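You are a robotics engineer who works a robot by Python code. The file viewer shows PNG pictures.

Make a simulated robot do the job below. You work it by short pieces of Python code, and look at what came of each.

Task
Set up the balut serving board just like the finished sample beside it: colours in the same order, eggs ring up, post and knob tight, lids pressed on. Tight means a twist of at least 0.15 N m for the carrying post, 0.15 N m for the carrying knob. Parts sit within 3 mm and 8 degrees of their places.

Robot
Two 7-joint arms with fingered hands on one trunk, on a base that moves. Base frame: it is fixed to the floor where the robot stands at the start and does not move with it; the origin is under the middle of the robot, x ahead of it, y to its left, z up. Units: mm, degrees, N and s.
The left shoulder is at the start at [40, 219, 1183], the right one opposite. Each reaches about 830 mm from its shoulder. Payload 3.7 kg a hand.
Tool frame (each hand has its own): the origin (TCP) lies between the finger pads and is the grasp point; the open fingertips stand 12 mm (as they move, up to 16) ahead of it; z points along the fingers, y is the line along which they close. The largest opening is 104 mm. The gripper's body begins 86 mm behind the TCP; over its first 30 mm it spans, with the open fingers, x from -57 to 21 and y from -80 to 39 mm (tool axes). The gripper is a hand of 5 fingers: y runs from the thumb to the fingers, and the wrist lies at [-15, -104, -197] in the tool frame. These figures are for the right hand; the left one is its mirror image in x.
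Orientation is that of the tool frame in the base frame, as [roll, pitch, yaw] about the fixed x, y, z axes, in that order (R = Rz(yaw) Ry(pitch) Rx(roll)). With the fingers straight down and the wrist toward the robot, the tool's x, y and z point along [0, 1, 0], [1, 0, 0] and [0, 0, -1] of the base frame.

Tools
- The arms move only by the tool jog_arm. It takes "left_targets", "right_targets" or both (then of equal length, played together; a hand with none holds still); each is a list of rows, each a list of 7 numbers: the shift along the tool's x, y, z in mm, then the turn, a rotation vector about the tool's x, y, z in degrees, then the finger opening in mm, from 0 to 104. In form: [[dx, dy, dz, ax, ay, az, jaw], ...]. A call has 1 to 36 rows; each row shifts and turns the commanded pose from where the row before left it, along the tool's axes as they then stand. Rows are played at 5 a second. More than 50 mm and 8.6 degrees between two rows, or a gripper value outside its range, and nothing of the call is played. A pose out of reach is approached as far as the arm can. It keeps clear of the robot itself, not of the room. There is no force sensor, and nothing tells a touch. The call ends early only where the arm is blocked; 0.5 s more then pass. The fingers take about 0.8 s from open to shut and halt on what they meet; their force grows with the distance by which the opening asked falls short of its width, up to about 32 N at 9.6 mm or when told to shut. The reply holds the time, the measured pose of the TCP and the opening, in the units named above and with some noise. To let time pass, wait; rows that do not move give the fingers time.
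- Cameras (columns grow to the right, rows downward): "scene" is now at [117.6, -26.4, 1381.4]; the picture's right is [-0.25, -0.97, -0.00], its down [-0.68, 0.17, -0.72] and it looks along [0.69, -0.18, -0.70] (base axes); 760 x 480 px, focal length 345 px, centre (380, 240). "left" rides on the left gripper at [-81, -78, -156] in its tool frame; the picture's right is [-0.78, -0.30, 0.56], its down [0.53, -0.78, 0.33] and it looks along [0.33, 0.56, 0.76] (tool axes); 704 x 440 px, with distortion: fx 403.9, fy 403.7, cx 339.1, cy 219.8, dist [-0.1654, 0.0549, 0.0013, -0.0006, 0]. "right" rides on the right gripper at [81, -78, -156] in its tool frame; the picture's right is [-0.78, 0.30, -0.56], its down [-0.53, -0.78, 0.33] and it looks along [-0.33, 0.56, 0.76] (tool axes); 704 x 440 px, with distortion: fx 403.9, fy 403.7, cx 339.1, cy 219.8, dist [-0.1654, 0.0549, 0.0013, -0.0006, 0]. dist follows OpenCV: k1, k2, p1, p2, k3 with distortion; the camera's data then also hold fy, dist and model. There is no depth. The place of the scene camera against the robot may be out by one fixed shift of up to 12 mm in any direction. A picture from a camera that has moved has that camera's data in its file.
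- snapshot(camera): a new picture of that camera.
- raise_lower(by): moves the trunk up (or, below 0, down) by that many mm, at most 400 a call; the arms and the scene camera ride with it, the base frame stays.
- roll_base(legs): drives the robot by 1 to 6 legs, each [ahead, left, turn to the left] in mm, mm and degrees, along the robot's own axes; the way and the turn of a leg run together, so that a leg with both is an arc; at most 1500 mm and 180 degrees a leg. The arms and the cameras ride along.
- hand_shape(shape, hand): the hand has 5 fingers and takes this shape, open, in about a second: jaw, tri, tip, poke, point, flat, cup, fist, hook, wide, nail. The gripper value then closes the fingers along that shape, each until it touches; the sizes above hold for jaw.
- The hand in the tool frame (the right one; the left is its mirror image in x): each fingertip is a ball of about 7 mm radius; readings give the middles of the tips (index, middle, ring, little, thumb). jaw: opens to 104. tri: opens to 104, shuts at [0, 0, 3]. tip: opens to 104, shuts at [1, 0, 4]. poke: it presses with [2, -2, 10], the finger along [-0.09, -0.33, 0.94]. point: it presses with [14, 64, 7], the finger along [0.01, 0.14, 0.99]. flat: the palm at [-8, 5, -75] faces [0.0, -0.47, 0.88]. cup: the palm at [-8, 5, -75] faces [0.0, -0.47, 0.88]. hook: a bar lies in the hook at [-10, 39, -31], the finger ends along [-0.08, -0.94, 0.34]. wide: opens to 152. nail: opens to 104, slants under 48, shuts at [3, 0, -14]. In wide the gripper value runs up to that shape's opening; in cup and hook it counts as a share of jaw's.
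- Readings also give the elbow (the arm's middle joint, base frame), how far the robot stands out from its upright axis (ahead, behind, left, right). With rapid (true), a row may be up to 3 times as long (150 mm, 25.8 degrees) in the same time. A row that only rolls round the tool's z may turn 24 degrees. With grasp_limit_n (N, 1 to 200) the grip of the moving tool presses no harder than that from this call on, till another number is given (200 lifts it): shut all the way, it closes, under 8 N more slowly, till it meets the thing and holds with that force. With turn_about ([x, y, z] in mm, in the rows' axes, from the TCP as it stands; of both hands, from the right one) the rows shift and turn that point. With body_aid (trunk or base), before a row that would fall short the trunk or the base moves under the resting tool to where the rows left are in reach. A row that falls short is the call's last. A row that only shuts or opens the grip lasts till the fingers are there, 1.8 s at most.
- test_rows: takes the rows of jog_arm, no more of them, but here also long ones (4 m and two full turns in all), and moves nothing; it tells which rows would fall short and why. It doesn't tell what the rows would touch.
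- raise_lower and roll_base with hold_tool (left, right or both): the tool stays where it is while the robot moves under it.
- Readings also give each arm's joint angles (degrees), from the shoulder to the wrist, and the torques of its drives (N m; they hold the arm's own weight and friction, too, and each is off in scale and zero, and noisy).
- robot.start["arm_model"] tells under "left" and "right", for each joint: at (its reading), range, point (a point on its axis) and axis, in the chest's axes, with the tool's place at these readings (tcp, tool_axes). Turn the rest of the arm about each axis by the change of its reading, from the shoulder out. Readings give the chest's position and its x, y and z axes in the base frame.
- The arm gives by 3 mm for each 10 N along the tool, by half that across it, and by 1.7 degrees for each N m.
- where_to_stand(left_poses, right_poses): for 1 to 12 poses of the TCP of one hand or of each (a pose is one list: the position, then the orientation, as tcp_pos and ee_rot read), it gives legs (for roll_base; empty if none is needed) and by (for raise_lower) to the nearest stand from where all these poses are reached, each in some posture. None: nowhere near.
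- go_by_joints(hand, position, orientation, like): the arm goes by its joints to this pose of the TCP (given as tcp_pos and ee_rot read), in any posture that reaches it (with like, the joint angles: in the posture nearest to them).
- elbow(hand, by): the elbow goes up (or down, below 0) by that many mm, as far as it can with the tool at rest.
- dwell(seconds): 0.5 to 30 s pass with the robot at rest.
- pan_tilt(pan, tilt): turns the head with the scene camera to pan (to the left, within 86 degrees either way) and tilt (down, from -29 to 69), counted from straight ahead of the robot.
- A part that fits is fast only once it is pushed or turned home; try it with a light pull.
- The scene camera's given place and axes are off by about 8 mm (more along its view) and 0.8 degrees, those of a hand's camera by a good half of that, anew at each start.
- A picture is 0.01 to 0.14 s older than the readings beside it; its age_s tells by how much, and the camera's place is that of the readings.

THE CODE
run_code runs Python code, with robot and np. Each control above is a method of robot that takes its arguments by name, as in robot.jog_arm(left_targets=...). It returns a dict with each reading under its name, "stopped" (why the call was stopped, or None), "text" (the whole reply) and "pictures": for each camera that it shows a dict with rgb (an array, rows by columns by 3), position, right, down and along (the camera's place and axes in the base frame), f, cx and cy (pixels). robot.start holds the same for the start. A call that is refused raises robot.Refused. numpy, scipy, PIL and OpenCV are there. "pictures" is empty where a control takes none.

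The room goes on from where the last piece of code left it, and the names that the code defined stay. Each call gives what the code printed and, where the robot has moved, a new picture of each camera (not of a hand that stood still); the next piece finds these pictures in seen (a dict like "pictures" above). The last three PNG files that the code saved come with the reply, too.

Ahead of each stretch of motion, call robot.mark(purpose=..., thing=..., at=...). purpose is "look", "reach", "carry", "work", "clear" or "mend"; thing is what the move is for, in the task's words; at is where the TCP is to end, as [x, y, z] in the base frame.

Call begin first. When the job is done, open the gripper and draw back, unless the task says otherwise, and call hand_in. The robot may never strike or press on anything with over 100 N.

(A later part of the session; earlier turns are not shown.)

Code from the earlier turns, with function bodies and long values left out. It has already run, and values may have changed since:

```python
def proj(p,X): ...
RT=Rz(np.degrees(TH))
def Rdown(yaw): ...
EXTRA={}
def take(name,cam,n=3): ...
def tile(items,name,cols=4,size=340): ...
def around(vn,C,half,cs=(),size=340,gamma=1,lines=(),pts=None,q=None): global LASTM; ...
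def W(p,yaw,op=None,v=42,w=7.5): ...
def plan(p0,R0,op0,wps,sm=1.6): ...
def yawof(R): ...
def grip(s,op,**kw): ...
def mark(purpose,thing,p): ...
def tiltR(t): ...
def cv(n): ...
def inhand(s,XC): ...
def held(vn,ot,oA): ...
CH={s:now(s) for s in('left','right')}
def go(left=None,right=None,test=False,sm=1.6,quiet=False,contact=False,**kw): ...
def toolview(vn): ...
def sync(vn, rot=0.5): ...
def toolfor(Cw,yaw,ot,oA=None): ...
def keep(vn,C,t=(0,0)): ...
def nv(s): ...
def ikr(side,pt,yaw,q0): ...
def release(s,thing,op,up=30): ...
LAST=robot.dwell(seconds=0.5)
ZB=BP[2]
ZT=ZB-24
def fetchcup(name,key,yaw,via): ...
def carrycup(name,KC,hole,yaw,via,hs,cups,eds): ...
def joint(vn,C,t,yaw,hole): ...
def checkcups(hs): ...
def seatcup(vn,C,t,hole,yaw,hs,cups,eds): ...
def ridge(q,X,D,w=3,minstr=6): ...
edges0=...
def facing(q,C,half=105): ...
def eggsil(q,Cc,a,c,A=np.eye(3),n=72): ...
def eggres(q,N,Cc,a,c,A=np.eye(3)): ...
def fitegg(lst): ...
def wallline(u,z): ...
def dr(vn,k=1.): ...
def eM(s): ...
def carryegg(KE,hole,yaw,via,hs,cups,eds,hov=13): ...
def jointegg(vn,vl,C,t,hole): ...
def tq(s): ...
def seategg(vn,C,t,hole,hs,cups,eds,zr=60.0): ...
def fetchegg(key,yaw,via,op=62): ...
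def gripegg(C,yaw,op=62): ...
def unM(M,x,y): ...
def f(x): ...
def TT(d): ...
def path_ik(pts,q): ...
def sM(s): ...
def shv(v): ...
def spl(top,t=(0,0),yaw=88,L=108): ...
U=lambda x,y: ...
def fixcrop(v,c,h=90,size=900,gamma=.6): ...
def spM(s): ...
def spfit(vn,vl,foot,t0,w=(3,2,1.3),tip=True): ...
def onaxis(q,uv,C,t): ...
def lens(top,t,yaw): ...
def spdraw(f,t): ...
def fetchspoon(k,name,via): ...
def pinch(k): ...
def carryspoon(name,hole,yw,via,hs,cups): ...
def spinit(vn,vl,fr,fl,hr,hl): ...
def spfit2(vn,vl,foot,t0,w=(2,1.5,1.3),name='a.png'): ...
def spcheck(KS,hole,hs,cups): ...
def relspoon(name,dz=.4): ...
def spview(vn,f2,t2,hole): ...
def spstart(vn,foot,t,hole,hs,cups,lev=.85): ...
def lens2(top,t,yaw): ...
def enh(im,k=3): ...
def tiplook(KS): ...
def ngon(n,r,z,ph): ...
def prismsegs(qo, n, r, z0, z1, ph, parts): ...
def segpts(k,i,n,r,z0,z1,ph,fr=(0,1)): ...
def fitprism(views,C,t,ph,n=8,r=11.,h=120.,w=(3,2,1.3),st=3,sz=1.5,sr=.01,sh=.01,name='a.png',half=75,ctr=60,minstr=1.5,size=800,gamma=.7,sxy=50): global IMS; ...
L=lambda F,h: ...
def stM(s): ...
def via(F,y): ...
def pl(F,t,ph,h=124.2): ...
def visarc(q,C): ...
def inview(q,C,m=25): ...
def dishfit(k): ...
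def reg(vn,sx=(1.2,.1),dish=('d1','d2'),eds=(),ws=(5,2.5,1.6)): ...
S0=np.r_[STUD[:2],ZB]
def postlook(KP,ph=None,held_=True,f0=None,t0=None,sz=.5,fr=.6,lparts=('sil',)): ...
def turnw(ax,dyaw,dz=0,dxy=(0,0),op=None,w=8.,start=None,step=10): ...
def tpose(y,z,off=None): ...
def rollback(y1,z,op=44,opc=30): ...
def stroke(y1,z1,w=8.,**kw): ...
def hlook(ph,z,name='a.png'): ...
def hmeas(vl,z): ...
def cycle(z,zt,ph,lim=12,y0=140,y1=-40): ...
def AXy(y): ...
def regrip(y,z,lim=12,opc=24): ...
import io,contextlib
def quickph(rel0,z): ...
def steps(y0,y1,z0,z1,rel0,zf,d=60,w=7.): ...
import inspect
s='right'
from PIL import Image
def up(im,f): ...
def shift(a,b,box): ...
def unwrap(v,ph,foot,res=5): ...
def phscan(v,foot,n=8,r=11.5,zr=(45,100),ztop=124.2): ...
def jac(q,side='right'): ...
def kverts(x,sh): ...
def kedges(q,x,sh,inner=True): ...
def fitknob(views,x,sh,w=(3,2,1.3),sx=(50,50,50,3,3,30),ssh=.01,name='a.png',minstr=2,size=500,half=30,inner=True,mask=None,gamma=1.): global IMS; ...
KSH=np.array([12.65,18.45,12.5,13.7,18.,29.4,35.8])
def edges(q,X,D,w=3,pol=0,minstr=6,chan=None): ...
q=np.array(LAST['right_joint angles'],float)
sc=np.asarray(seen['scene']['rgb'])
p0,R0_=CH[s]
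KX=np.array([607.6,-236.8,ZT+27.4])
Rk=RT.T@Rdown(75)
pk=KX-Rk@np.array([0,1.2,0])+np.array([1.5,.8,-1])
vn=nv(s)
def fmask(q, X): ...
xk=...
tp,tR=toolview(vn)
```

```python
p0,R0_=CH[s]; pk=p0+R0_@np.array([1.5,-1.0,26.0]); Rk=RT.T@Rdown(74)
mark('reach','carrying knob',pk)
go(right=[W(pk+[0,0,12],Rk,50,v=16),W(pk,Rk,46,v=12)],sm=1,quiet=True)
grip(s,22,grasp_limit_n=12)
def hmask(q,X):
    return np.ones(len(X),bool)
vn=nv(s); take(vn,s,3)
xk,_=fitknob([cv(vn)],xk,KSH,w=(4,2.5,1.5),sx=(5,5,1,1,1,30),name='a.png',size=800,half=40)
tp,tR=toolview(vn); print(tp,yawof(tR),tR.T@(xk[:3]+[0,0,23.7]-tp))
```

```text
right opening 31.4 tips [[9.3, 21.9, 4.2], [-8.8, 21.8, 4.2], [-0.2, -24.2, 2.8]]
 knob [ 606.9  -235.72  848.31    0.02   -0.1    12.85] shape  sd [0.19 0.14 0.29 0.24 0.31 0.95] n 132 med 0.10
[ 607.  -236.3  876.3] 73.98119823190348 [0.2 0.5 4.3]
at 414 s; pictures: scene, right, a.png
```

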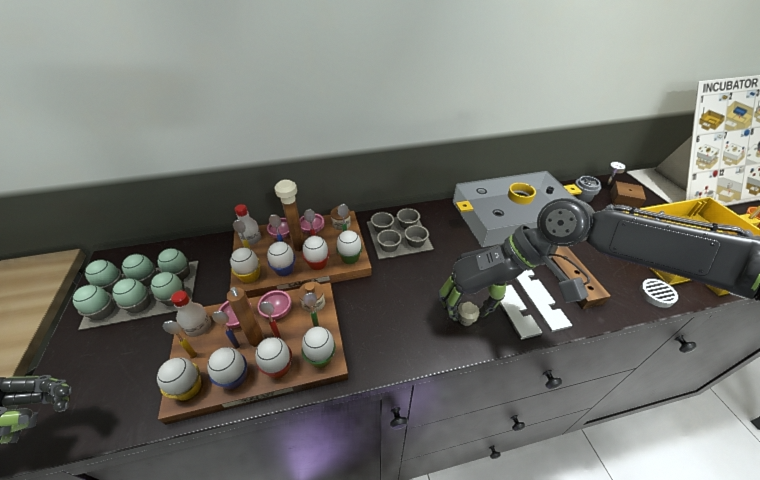

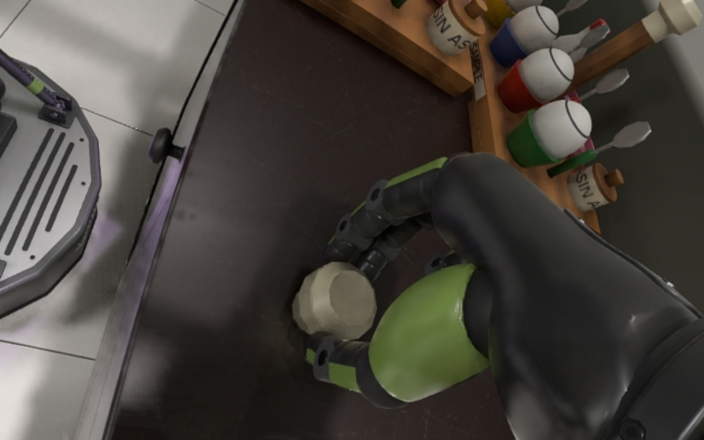

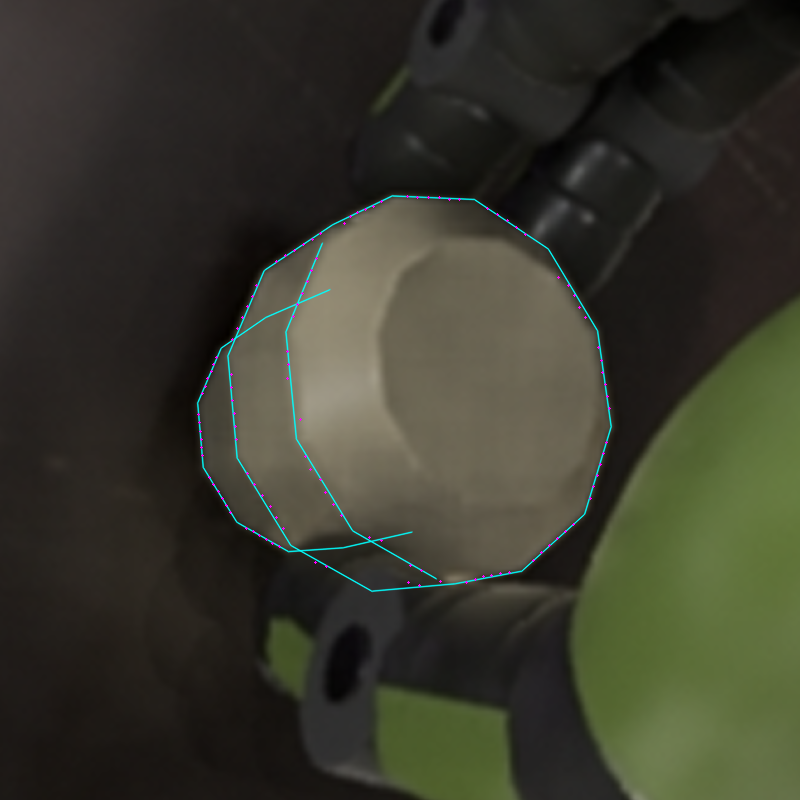

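```python
KK=keep(vn,xk[:3],xk[3:5]); KPH=xk[5]+60-yawof(tR); print(inhand(s,KK)[0],KPH)
ot,oA=inhand(s,KK)
p0,R0_=CH[s]; p1,R1=toolfor(S0+[1.5,-2,136+11],140,ot)
mark('carry','carrying knob',p1)
wp=[W(p0+[0,0,30],R0_,v=20),W([612,-190,1000],84),W([622,-60,1062],106),W([638,90,1064],134),W(p1+[0,0,6],R1,v=24),W(p1,R1,v=10)]
go(right=wp,test=True)
go(right=wp)
EL=EXTRA['L281'].copy()
def knoblook(held_=True,x0=None,sx=(5,5,3,2,2,10),w=(4,2.5,1.5),useleft=True,name='a.png'):
    vn=nv(s); take(vn,s,3); vl=nv('left'); take(vl,'left',3)
    EXTRA[vn]=np.r_[RT@np.array([0,2.,.5]),0,0,.35]; reg(vn,sx=(5,.5),ws=(6,3.5,2.5,1.6)); EXTRA[vl]=EL.copy(); reg(vl,sx=(10,.5),eds=['left'])
    tp,tR=toolview(vn)
    if x0 is None:
        f0,t0=held(vn,*inhand(s,KK)); x0=np.r_[f0,t0,yawof(tR)+KPH]; print('exp',x0-np.r_[S0,0,0,0])
    x,_=fitknob([cv(vn)]+([cv(vl)] if useleft else []),x0,KSH,w=w,sx=sx,name=None,size=800,half=40)
    ims=[]
    for v in(vn,vl):
        q=cv(v); E,V,_=kedges(q,x,KSH); ims.append(around(v,S0+[0,0,x[2]-ZB+8],38,[(S0+[0,0,135.6],3.3)],lines=[V[[a,b]] for a,b,k in E]+[pl(S0+[0,0,.4],(0,0),3.5)[1]],size=900,gamma=.8))
    tile(ims,name,2,900)
    with np.printoptions(precision=2,suppress=True): print('foot-S0',x[:3]-S0,'lean',x[3:5],'foot in tool',tR.T@(x[:3]-tp),'tool-cmd',tp-CH[s][0],'yaw %.1f rel ph %.1f'%(yawof(tR),(x[5]-yawof(tR)+15)%30-15))
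    return vn,vl,x
vn,vl,xk=knoblook(useleft=False)
```

```text
[ 0.1  0.5 28. ] -1.130819353883254
15 rows every row is in reach
right fingertips at the last pose, as now bent (base frame): [[635.0, 15.0, 1048.0], [649.0, 26.0, 1048.0], [680.0, 14.0, 1110.0], [689.0, 20.0, 1117.0], [671.0, -15.0, 1049.0]]
right cmd [ 644.6  127.4 1049.9] yaw 140.0 | cam-cmd [0.  0.1 2.3] read-cmd [-0.4 -0.8  3.3] rot [0.3, -0.17, 0.08] | open 29.4 q [94, -4, -83, 49, 126, -94, -82] elb [546.0, -157.0, 1212.0]
 view R284 [1.25 2.7  0.68] [0.07 0.28 0.35] n 160 med 0.09
 view L285 [-2.53  4.05 -1.1 ] [ 0.1  -0.02  0.27] n 236 med 0.08
exp [  1.8   1.4 150.2  -0.1  -0.5 139.3]
 knob [ 644.75  130.34 1025.61   -0.61    0.32  139.25] shape  sd [0.17 0.24 0.32 0.43 0.26 1.03] n 110 med 0.11
foot-S0 [  2.07   0.71 150.73] lean [-0.61  0.32] foot in tool [ 0.45 -0.15 27.45] tool-cmd [0.39 3.28 3.18] yaw 140.4 rel ph -1.2
at 419 s; pictures: scene, right, a.png
```

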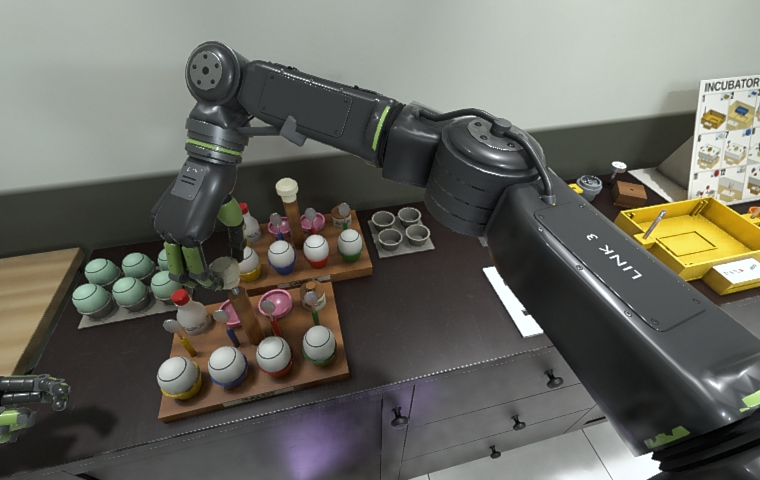

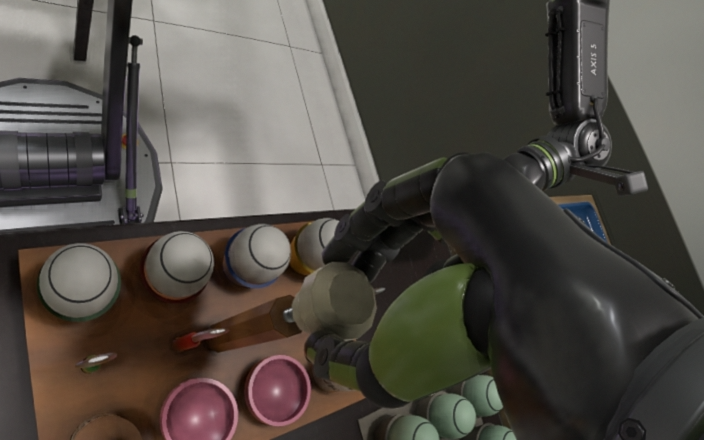

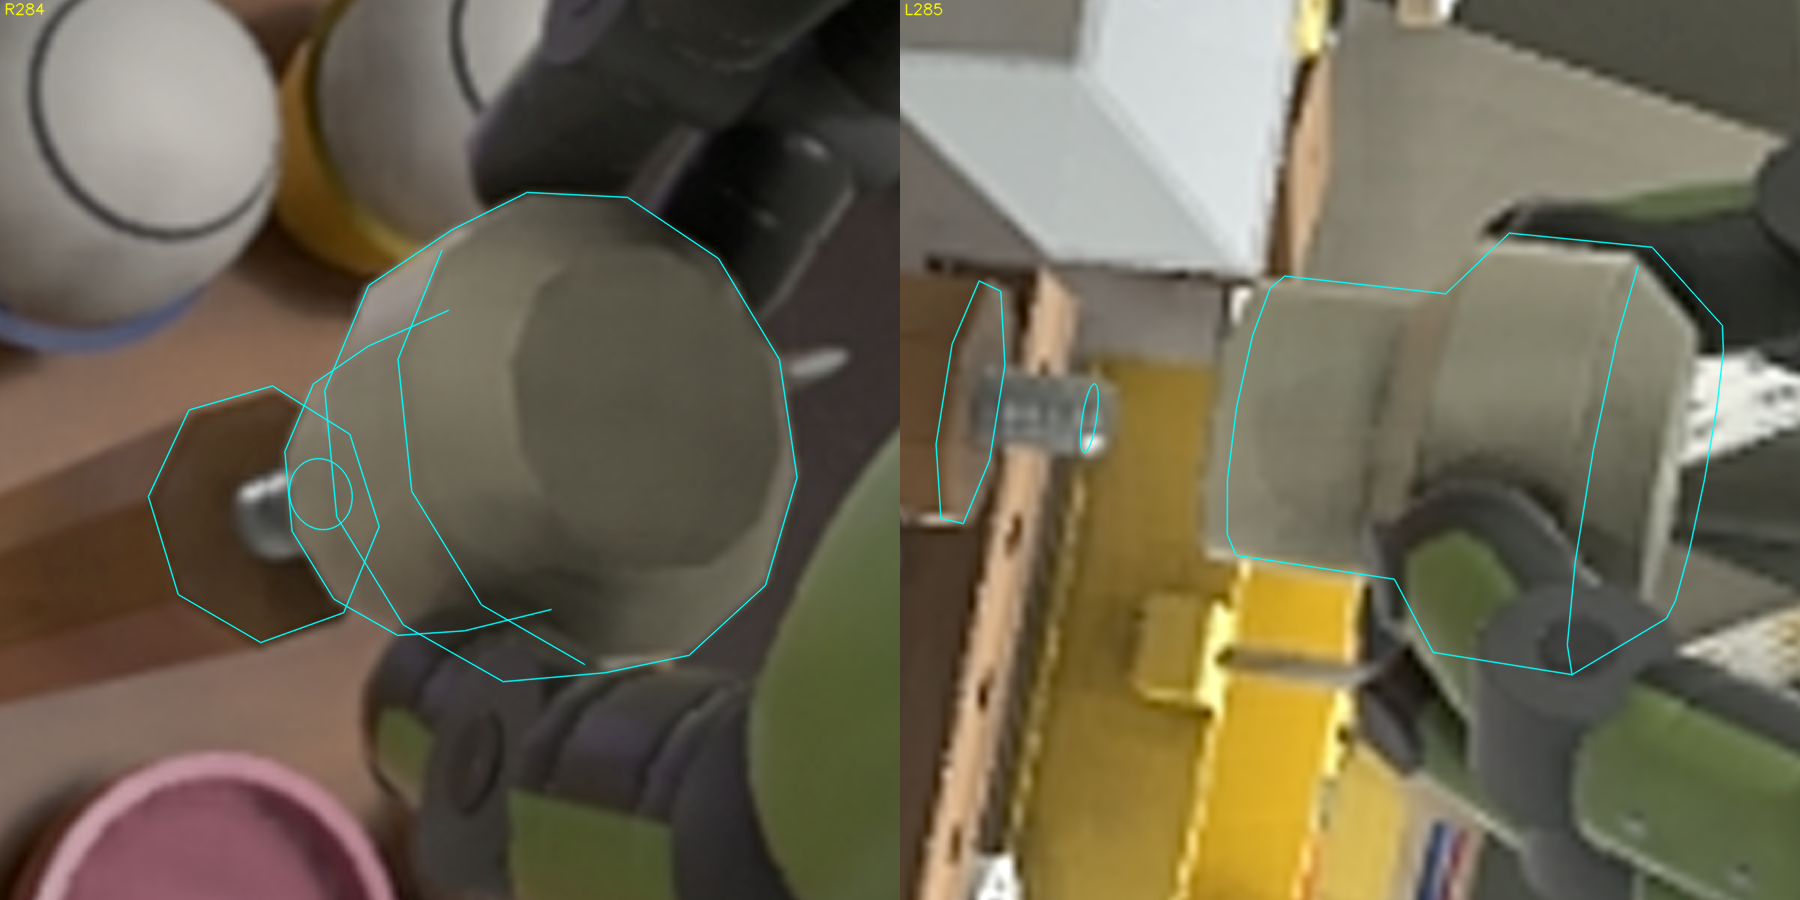

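```python
def lmask(q,X):
    uv=proj(q,X)
    if q['cam']!='left': return np.ones(len(X),bool)
    return np.ones(len(X),bool)
x2,sh2=fitknob([cv(vn),cv(vl)],xk-[.8,0,1.5,0,0,0],KSH,w=(5,3,2,1.3),sx=(5,5,3,2,2,10),ssh=.4,name='a.png',size=900,half=36)
x3,_=fitknob([cv(vn),cv(vl)],xk-[.8,0,1.5,0,0,0],KSH,w=(5,3,2,1.3),sx=(5,5,3,2,2,10),name=None)
print(x2[:3]-S0,x3[:3]-S0)
r_=fitprism([(cv(vn),('top','sil','bot'),(0,1)),(cv(vl),('sil','top'),(.02,1))],S0+[0,0,.4],[0,0],93.5,r=11.5,h=124.2,st=3,sz=.3,sr=.1,sh=1,half=72,ctr=72,name='b.png',w=(3,2,1.3),minstr=1,size=900,gamma=.6)
print('post top',r_[0]+tiltR(r_[1])@[0,0,r_[4]]-S0)
```

```text
knob [ 644.47  131.42 1023.96   -0.25    0.1   138.64] shape [12.74 18.56 12.24 13.63 17.99 29.79 35.66] sd [0.13 0.19 0.11 0.29 0.3  1.04] n 211 med 0.20
 knob [ 644.4   131.75 1023.96   -0.58   -0.24  139.02] shape  sd [0.14 0.14 0.06 0.33 0.25 1.26] n 214 med 0.32
[  1.8   1.8 149.1] [  1.7   2.1 149.1]
 foot [642.73 129.27 875.34] lean [ 0.18 -0.08] ph 93.5 r 11.46 h 124.9 sd [0.14 0.32 0.29 0.07 0.15 1.11 0.04 0.3 ] n 169 med 0.16
post top [  0.4  -0.5 125.3]
at 419 s; pictures: a.png, b.png
```

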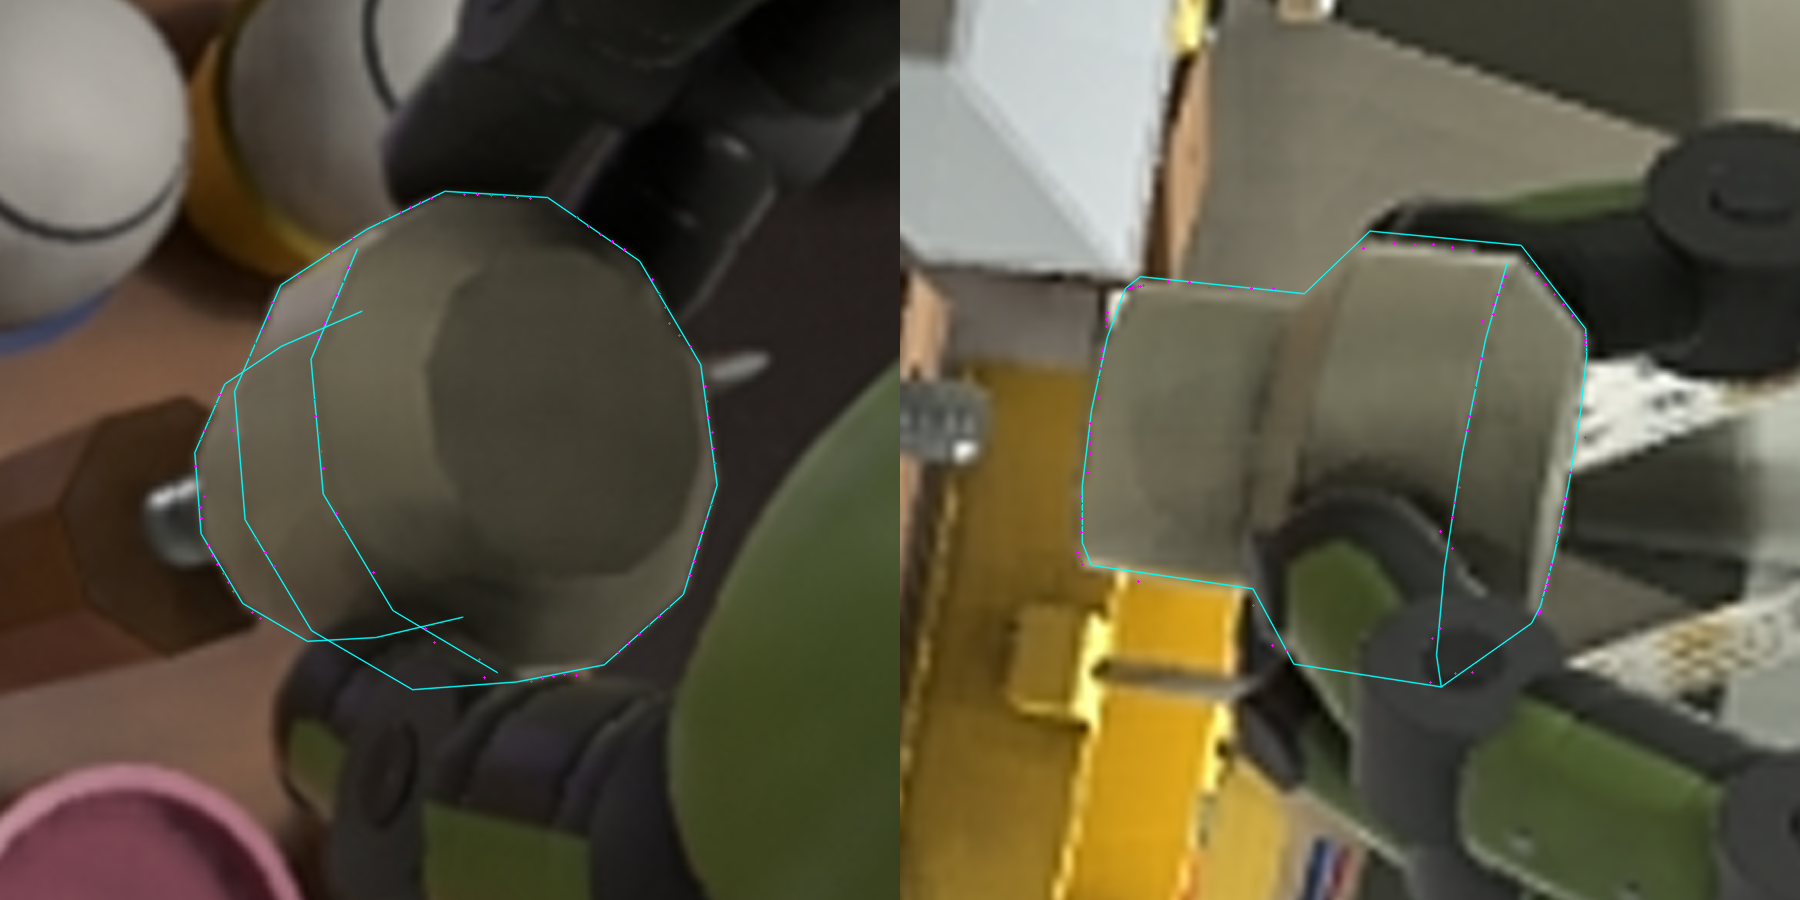

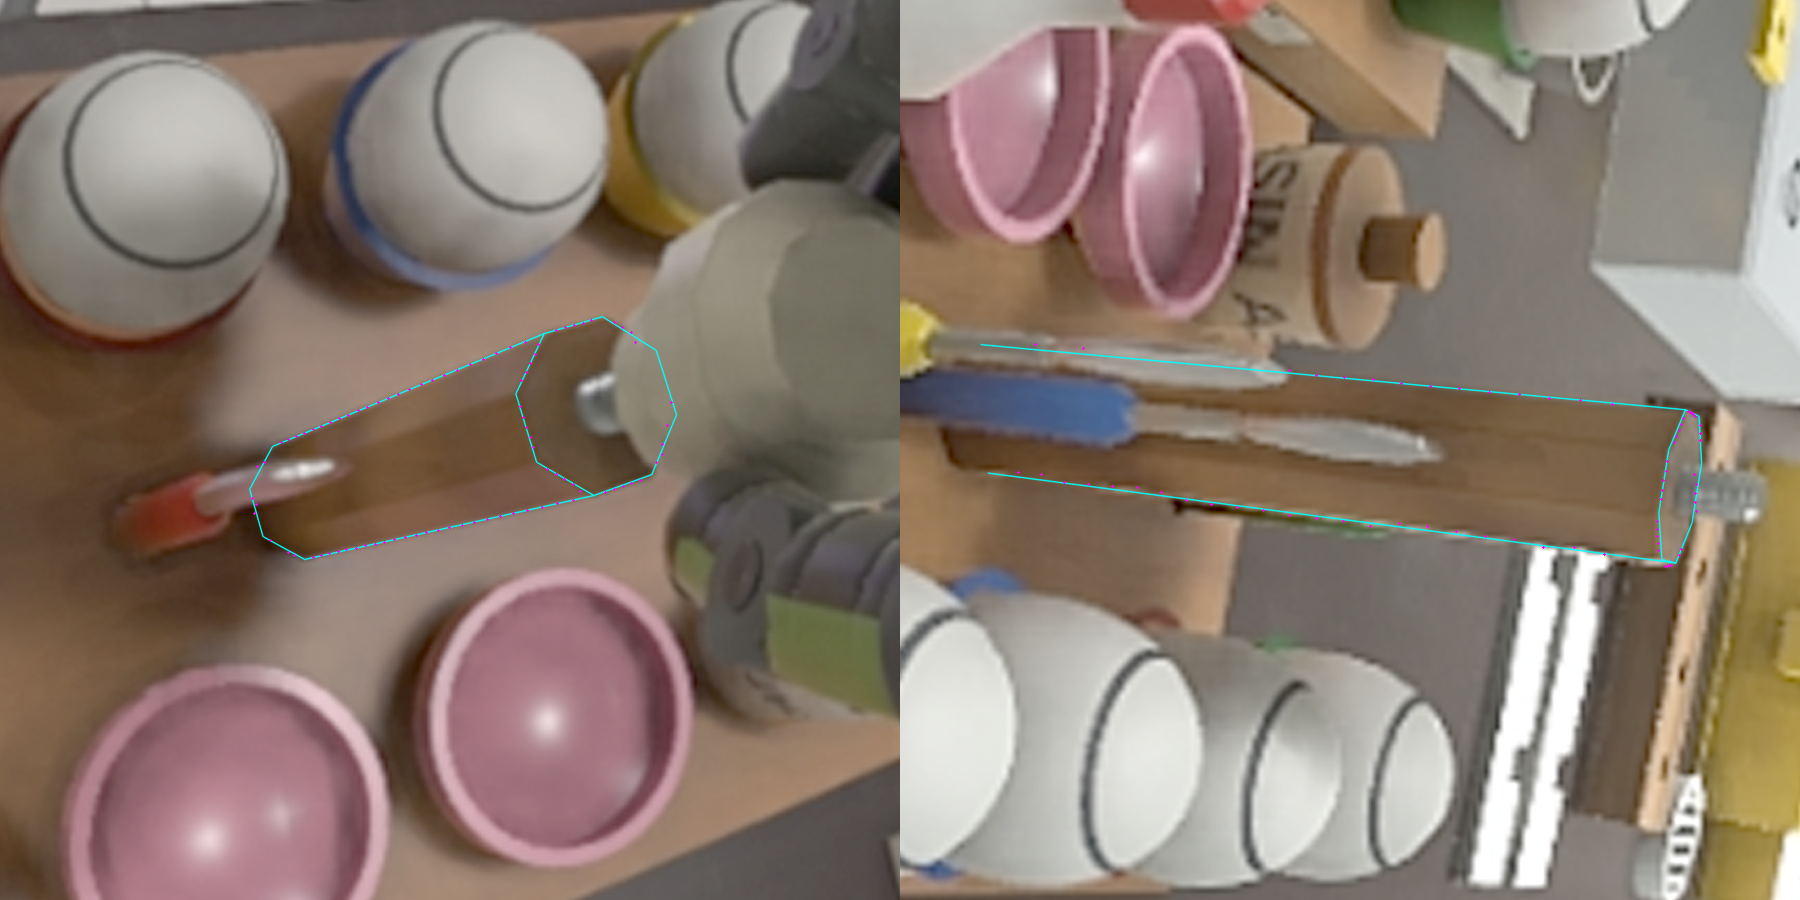

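```python
sync(vn,1)
KK=keep(vn,x2[:3],x2[3:5]*.5); print(inhand(s,KK)[0])
p0,R0_=CH[s]; p1=p0+[-1.1,-2.3,-9.7]
mark('carry','carrying knob',p1-[0,0,8])
go(right=[W(p1,R0_,v=6)],sm=1)
KSH=np.array([12.68,18.5,12.4,13.7,18.,29.55,35.75])
vn,vl,xk=knoblook(sx=(5,5,3,1,1,10))
def ptop(vn,vl,ph=93.5):
    with contextlib.redirect_stdout(io.StringIO()):
        r_=fitprism([(cv(vn),('topnear','sil','bot'),(0,.95)),(cv(vl),('sil','topnear'),(.02,1))],S0+[0,0,.4],[0,0],ph,r=11.5,h=124.8,st=3,sz=.3,sr=.05,sh=.5,half=72,ctr=72,name='b.png',w=(3,2,1.3),minstr=1,size=900,gamma=.6)
    t=r_[0]+tiltR(r_[1])@[0,0,r_[4]]
    with np.printoptions(precision=2,suppress=True): print('post top',t-S0,'ph %.1f'%r_[2],'lean',r_[1])
    return t
pt=ptop(vn,vl); print('knob - post top',np.round(xk[:3]-pt,2))
```

```text
sync [0.39 3.28 3.18] [0.32 0.12 0.43]
[-0.2  0.7 29.1]
right cmd [ 643.9  128.3 1043.4] yaw 140.4 | cam-cmd [-1.1 -4.7 -0.5] read-cmd [-0.6 -4.7  0.6] rot [-0.04, -0.32, -0.46] | open 29.4 q [93, -3, -83, 51, 125, -93, -82] elb [544.0, -164.0, 1204.0]
 view R286 [1.58 3.4  0.5 ] [0.17 0.32 0.41] n 157 med 0.08
 view L287 [-2.34  3.87 -1.07] [ 0.12 -0.02  0.28] n 237 med 0.07
exp [  0.   -1.1 139.7  -0.1  -0.  139.3]
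 knob [ 642.87  128.49 1014.66   -0.75    0.27  138.47] shape  sd [0.11 0.1  0.06 0.29 0.22 1.11] n 229 med 0.26
foot-S0 [  0.19  -1.14 139.78] lean [-0.75  0.27] foot in tool [-0.25  0.58 29.04] tool-cmd [-0.66 -0.6   0.34] yaw 140.4 rel ph -1.9
post top [  0.36  -0.5  125.45] ph 94.7 lean [0.18 0.03]
knob - post top [-0.2 -0.6 14.3]
at 419 s; pictures: scene, right, a.png, b.png
```

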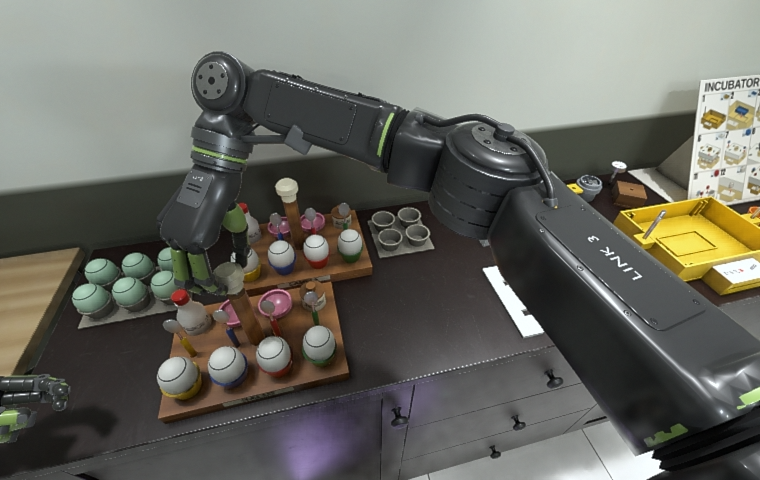

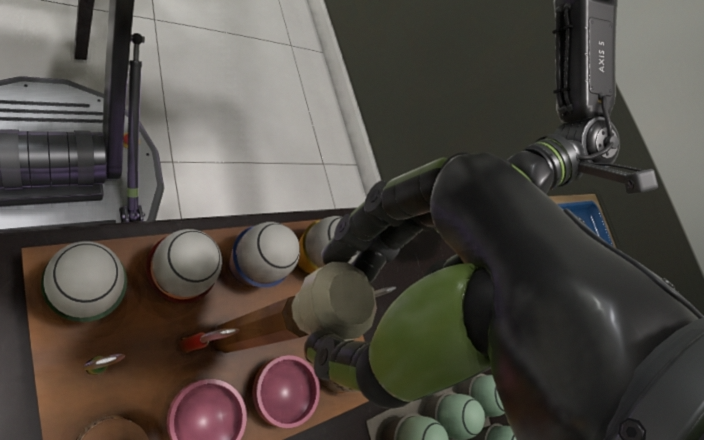

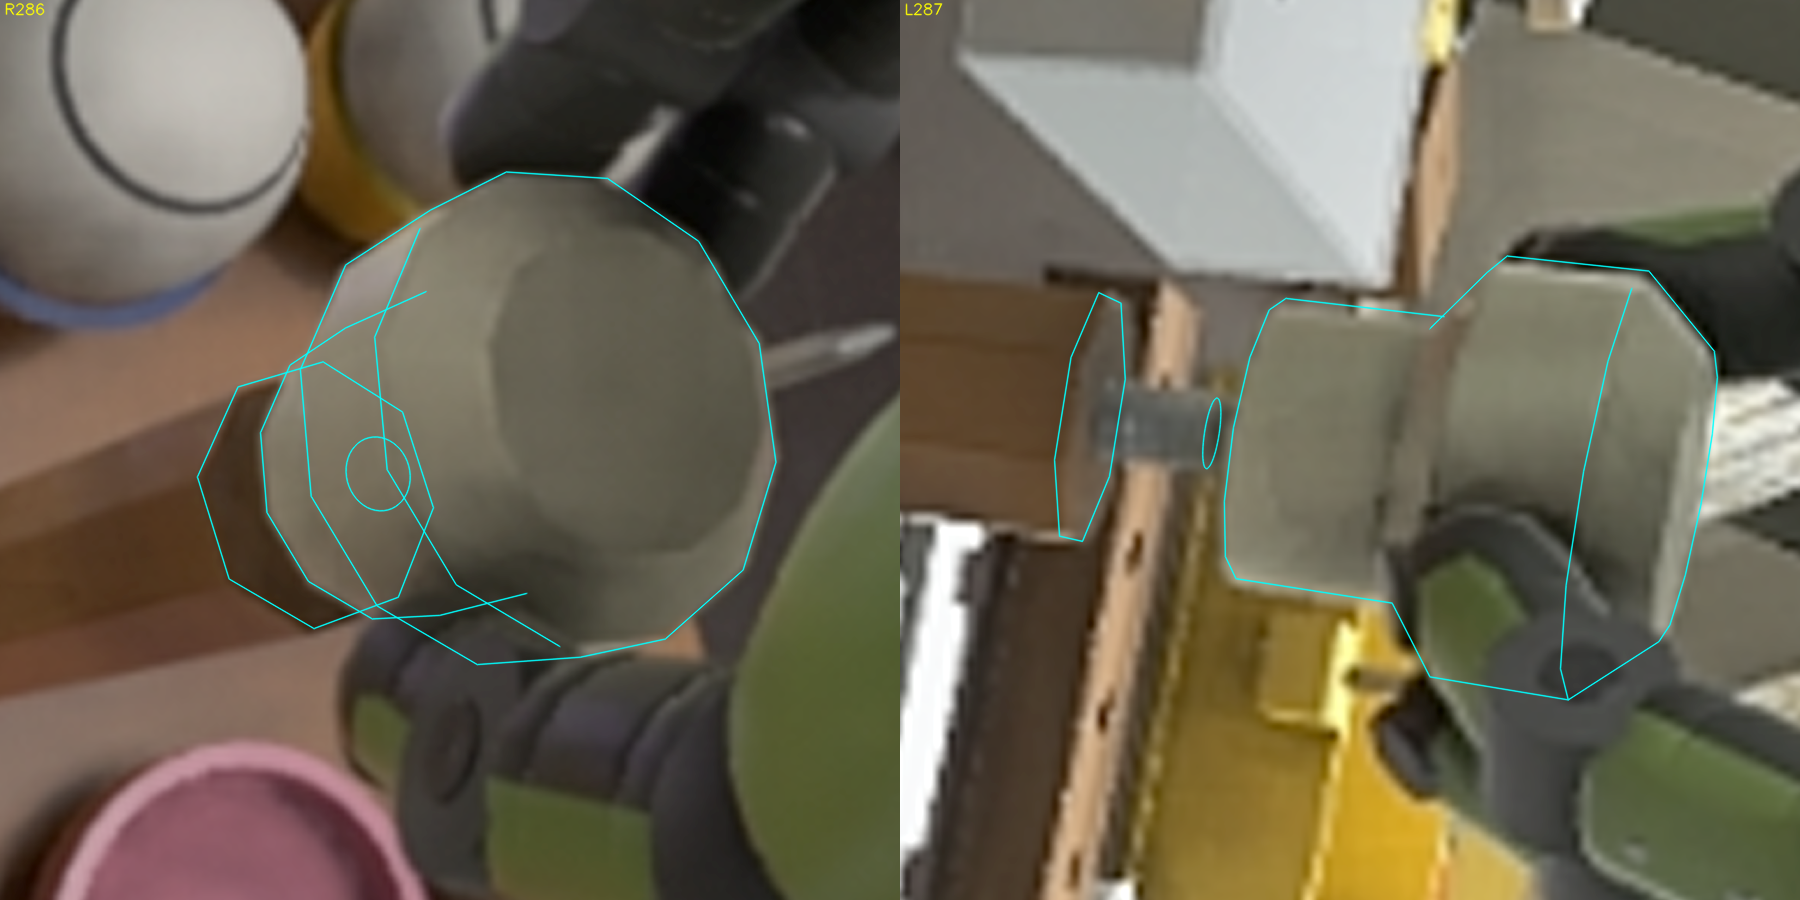

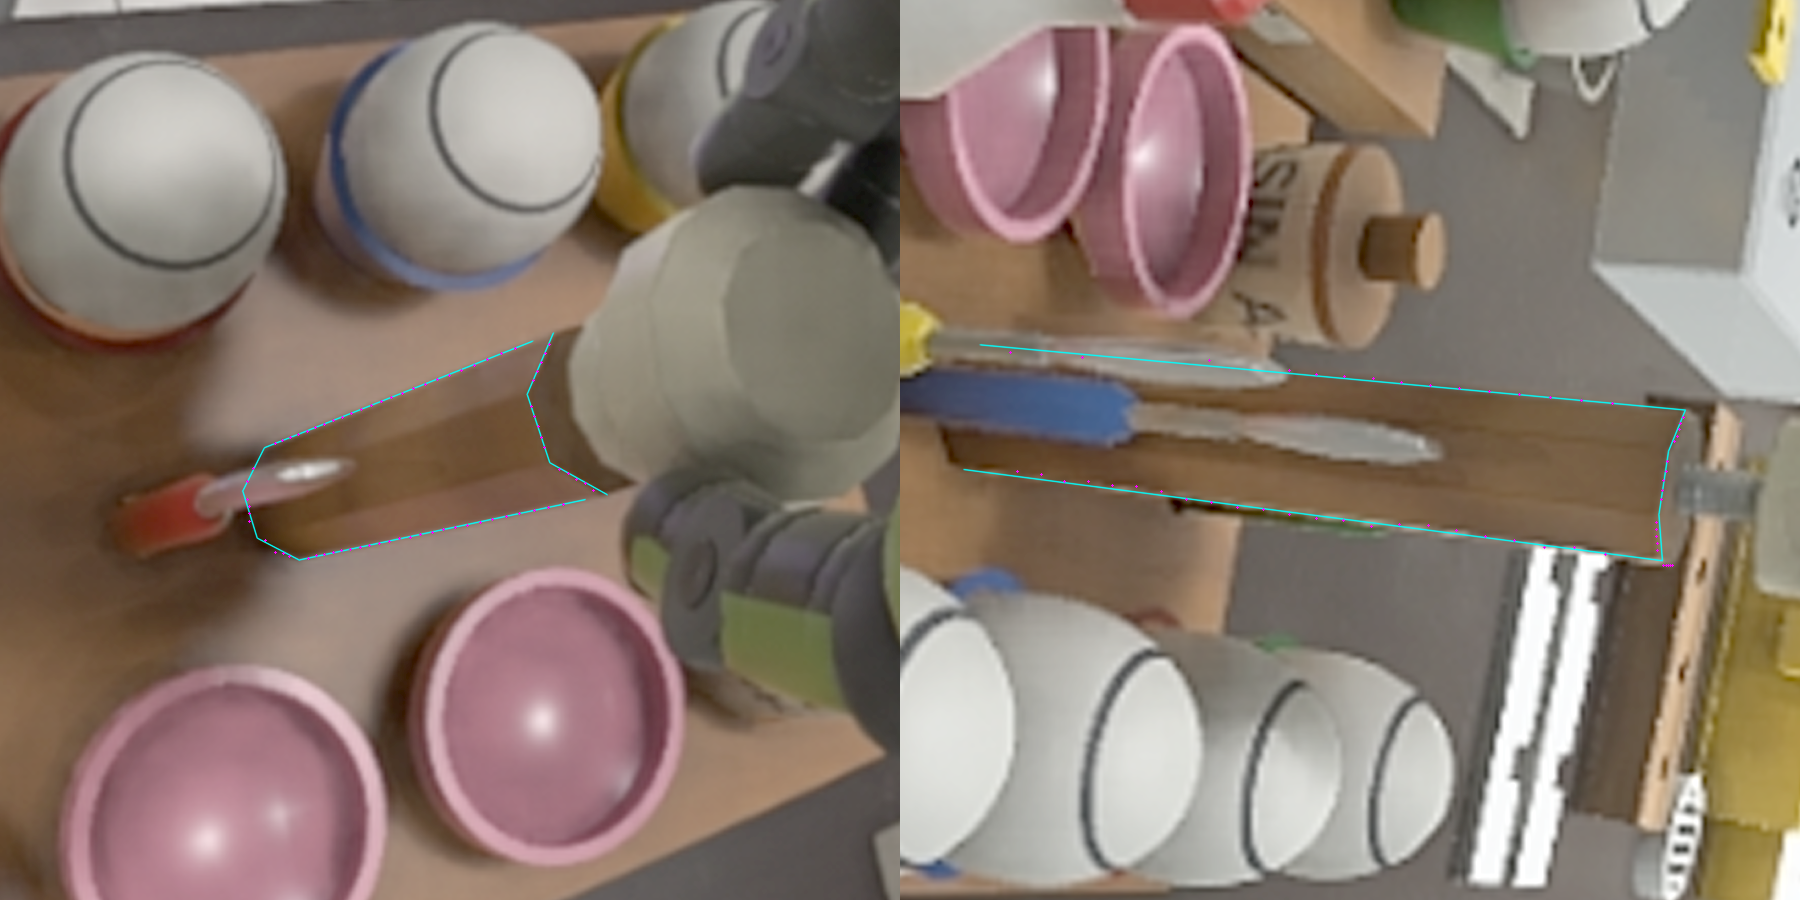

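```python
print(tq(s))
p0,R0_=CH[s]
go(right=[W(p0+[.6,.5,-1],R0_,v=2),W(p0+[.6,.5,-6.5],R0_,v=2.5)],sm=1,contact=True); print(tq(s),[LAST['right_fingertips'][i] for i in(0,1,4)])
vn,vl,xk=knoblook(sx=(5,5,3,1,1,10)); print('knob - post top',np.round(xk[:3]-pt,2))
```

```text
[17.49, 1.95, 4.36, 0.22, 0.66, 0.08, 0.14]
right cmd [ 644.5  128.8 1036.9] yaw 140.4 | cam-cmd [-1.3 -5.   0.6] read-cmd [-1.3 -5.3 -1.5] rot [0.04, -0.21, -0.31] | open 29.4 q [93, -3, -83, 51, 125, -92, -82] elb [544.0, -160.0, 1199.0]
[17.69, 1.81, 3.91, 0.64, 0.66, 0.02, 0.25] [[9.3, 21.9, 4.2], [-9.6, 22.5, 4.6], [-0.3, -22.5, 3.3]]
 view R288 [ 0.69  3.48 -0.5 ] [0.02 0.18 0.33] n 139 med 0.08
 view L289 [-2.34  3.99 -1.09] [ 0.11 -0.02  0.28] n 237 med 0.07
exp [  0.2  -1.1 133.1  -0.2   0.  139.3]
 knob [ 643.03  128.49 1007.87   -0.77    0.38  139.  ] shape  sd [0.11 0.11 0.07 0.3  0.22 1.09] n 199 med 0.23
foot-S0 [  0.35  -1.14 132.99] lean [-0.77  0.38] foot in tool [-0.27  0.61 29.16] tool-cmd [-1.12 -1.12  0.18] yaw 140.4 rel ph -1.4
knob - post top [-0.  -0.7  7.5]
at 421 s; pictures: scene, right, a.png
```

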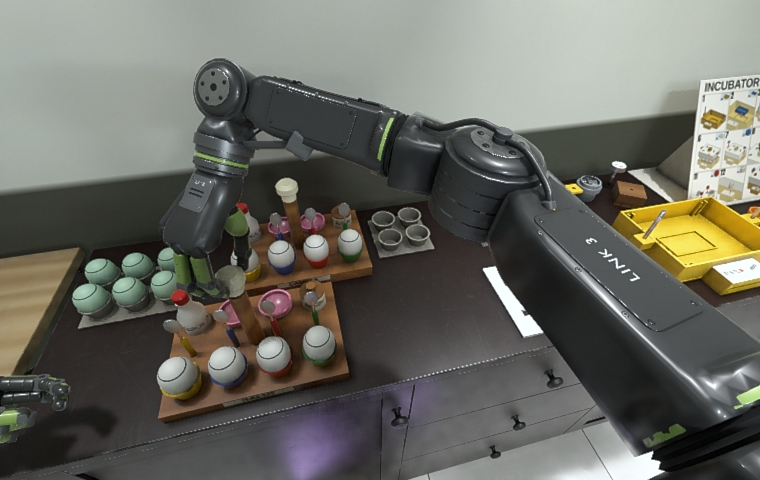

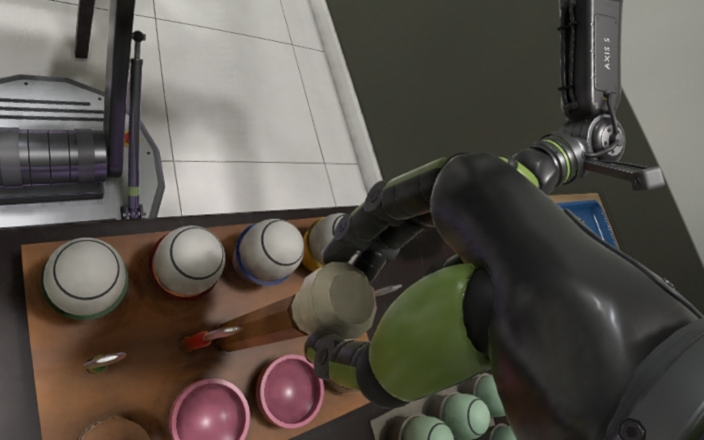

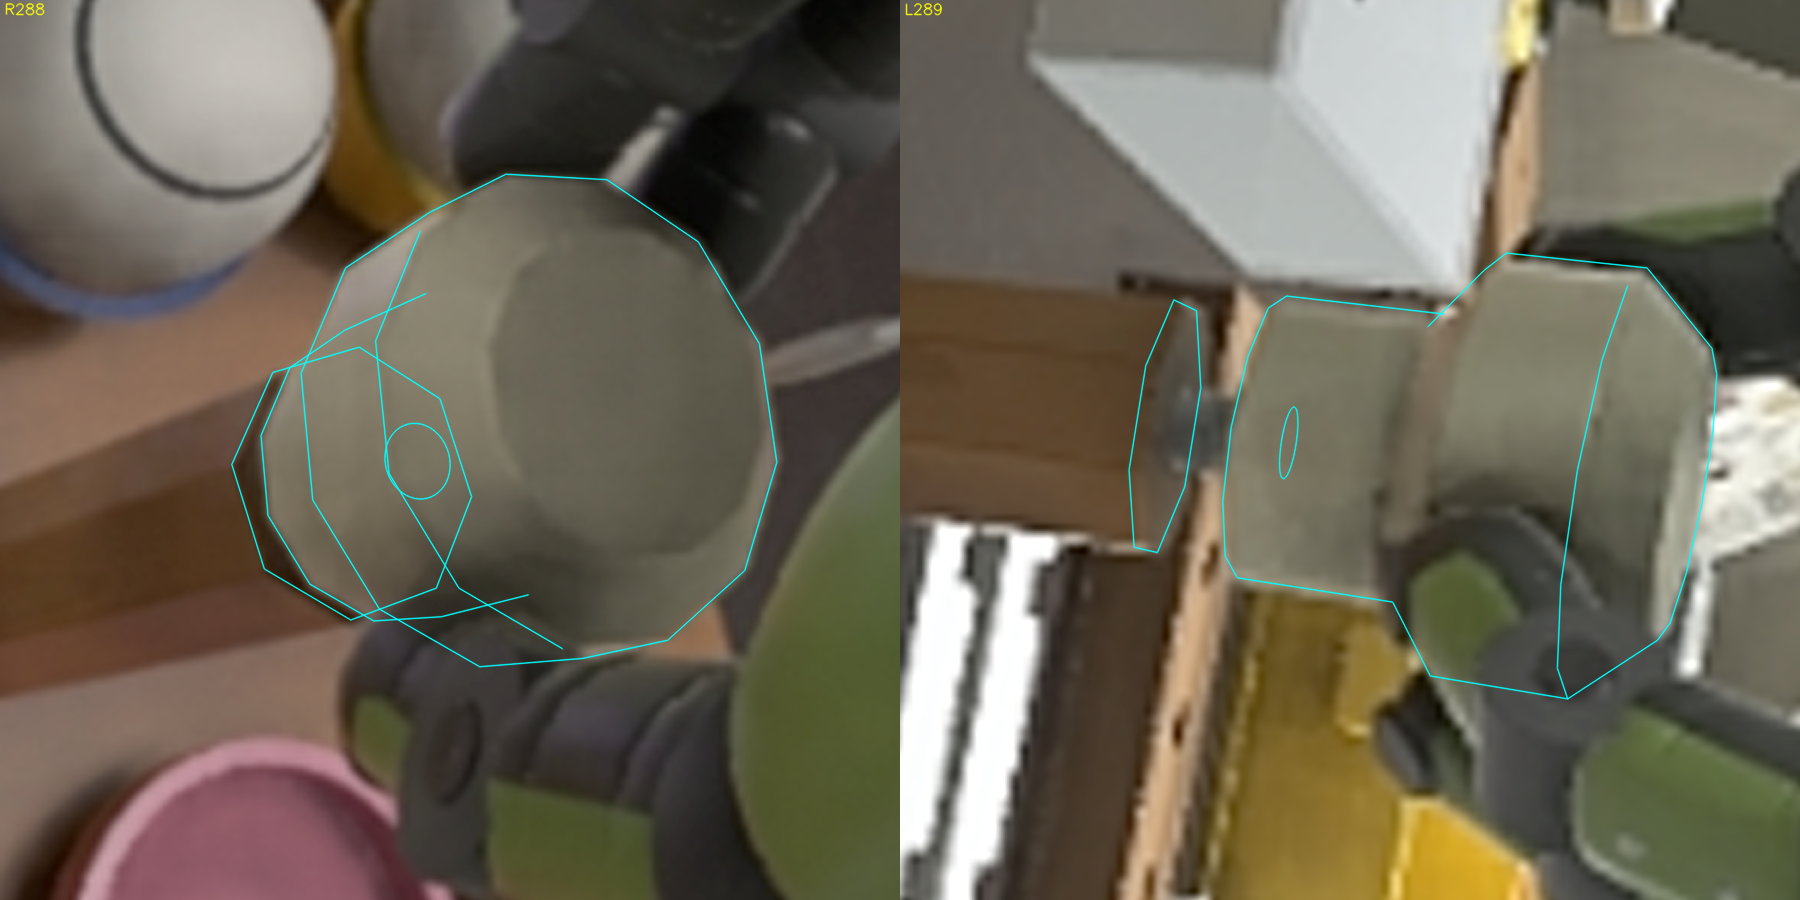

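```python
p0,R0_=CH[s]
go(right=[W(p0+[.3,.4,-3.6],R0_,v=2)],sm=1,contact=True); print(tq(s),[LAST['right_fingertips'][i] for i in(0,1,4)])
vn,vl,xk=knoblook(sx=(5,5,3,1,1,10)); print('knob - post top',np.round(xk[:3]-pt,2))
```

```text
right cmd [ 644.8  129.2 1033.3] yaw 140.4 | cam-cmd [-0.7 -4.5  0.2] read-cmd [-1.5 -4.8 -0.2] rot [0.06, -0.2, -0.46] | open 29.5 q [92, -3, -83, 51, 125, -92, -83] elb [547.0, -160.0, 1201.0]
[16.27, 0.99, 2.94, 0.21, 0.35, -0.27, 0.16] [[9.3, 21.9, 4.2], [-9.1, 22.1, 3.4], [-0.3, -22.5, 3.3]]
 view R290 [0.34 2.78 0.69] [0.15 0.18 0.42] n 138 med 0.09
 view L291 [-2.36  3.82 -1.27] [ 0.09 -0.    0.27] n 239 med 0.09
exp [  0.4  -0.5 130.5  -0.1  -0.1 139.3]
 knob [ 642.99  129.16 1005.69    0.      0.44  138.63] shape  sd [0.12 0.11 0.06 0.32 0.22 1.16] n 218 med 0.27
foot-S0 [  0.3   -0.47 130.8 ] lean [0.   0.44] foot in tool [-0.19  0.86 28.83] tool-cmd [-1.2  -1.01  1.25] yaw 140.4 rel ph -1.8
knob - post top [-0.1  0.   5.4]
at 422 s; pictures: scene, a.png
```

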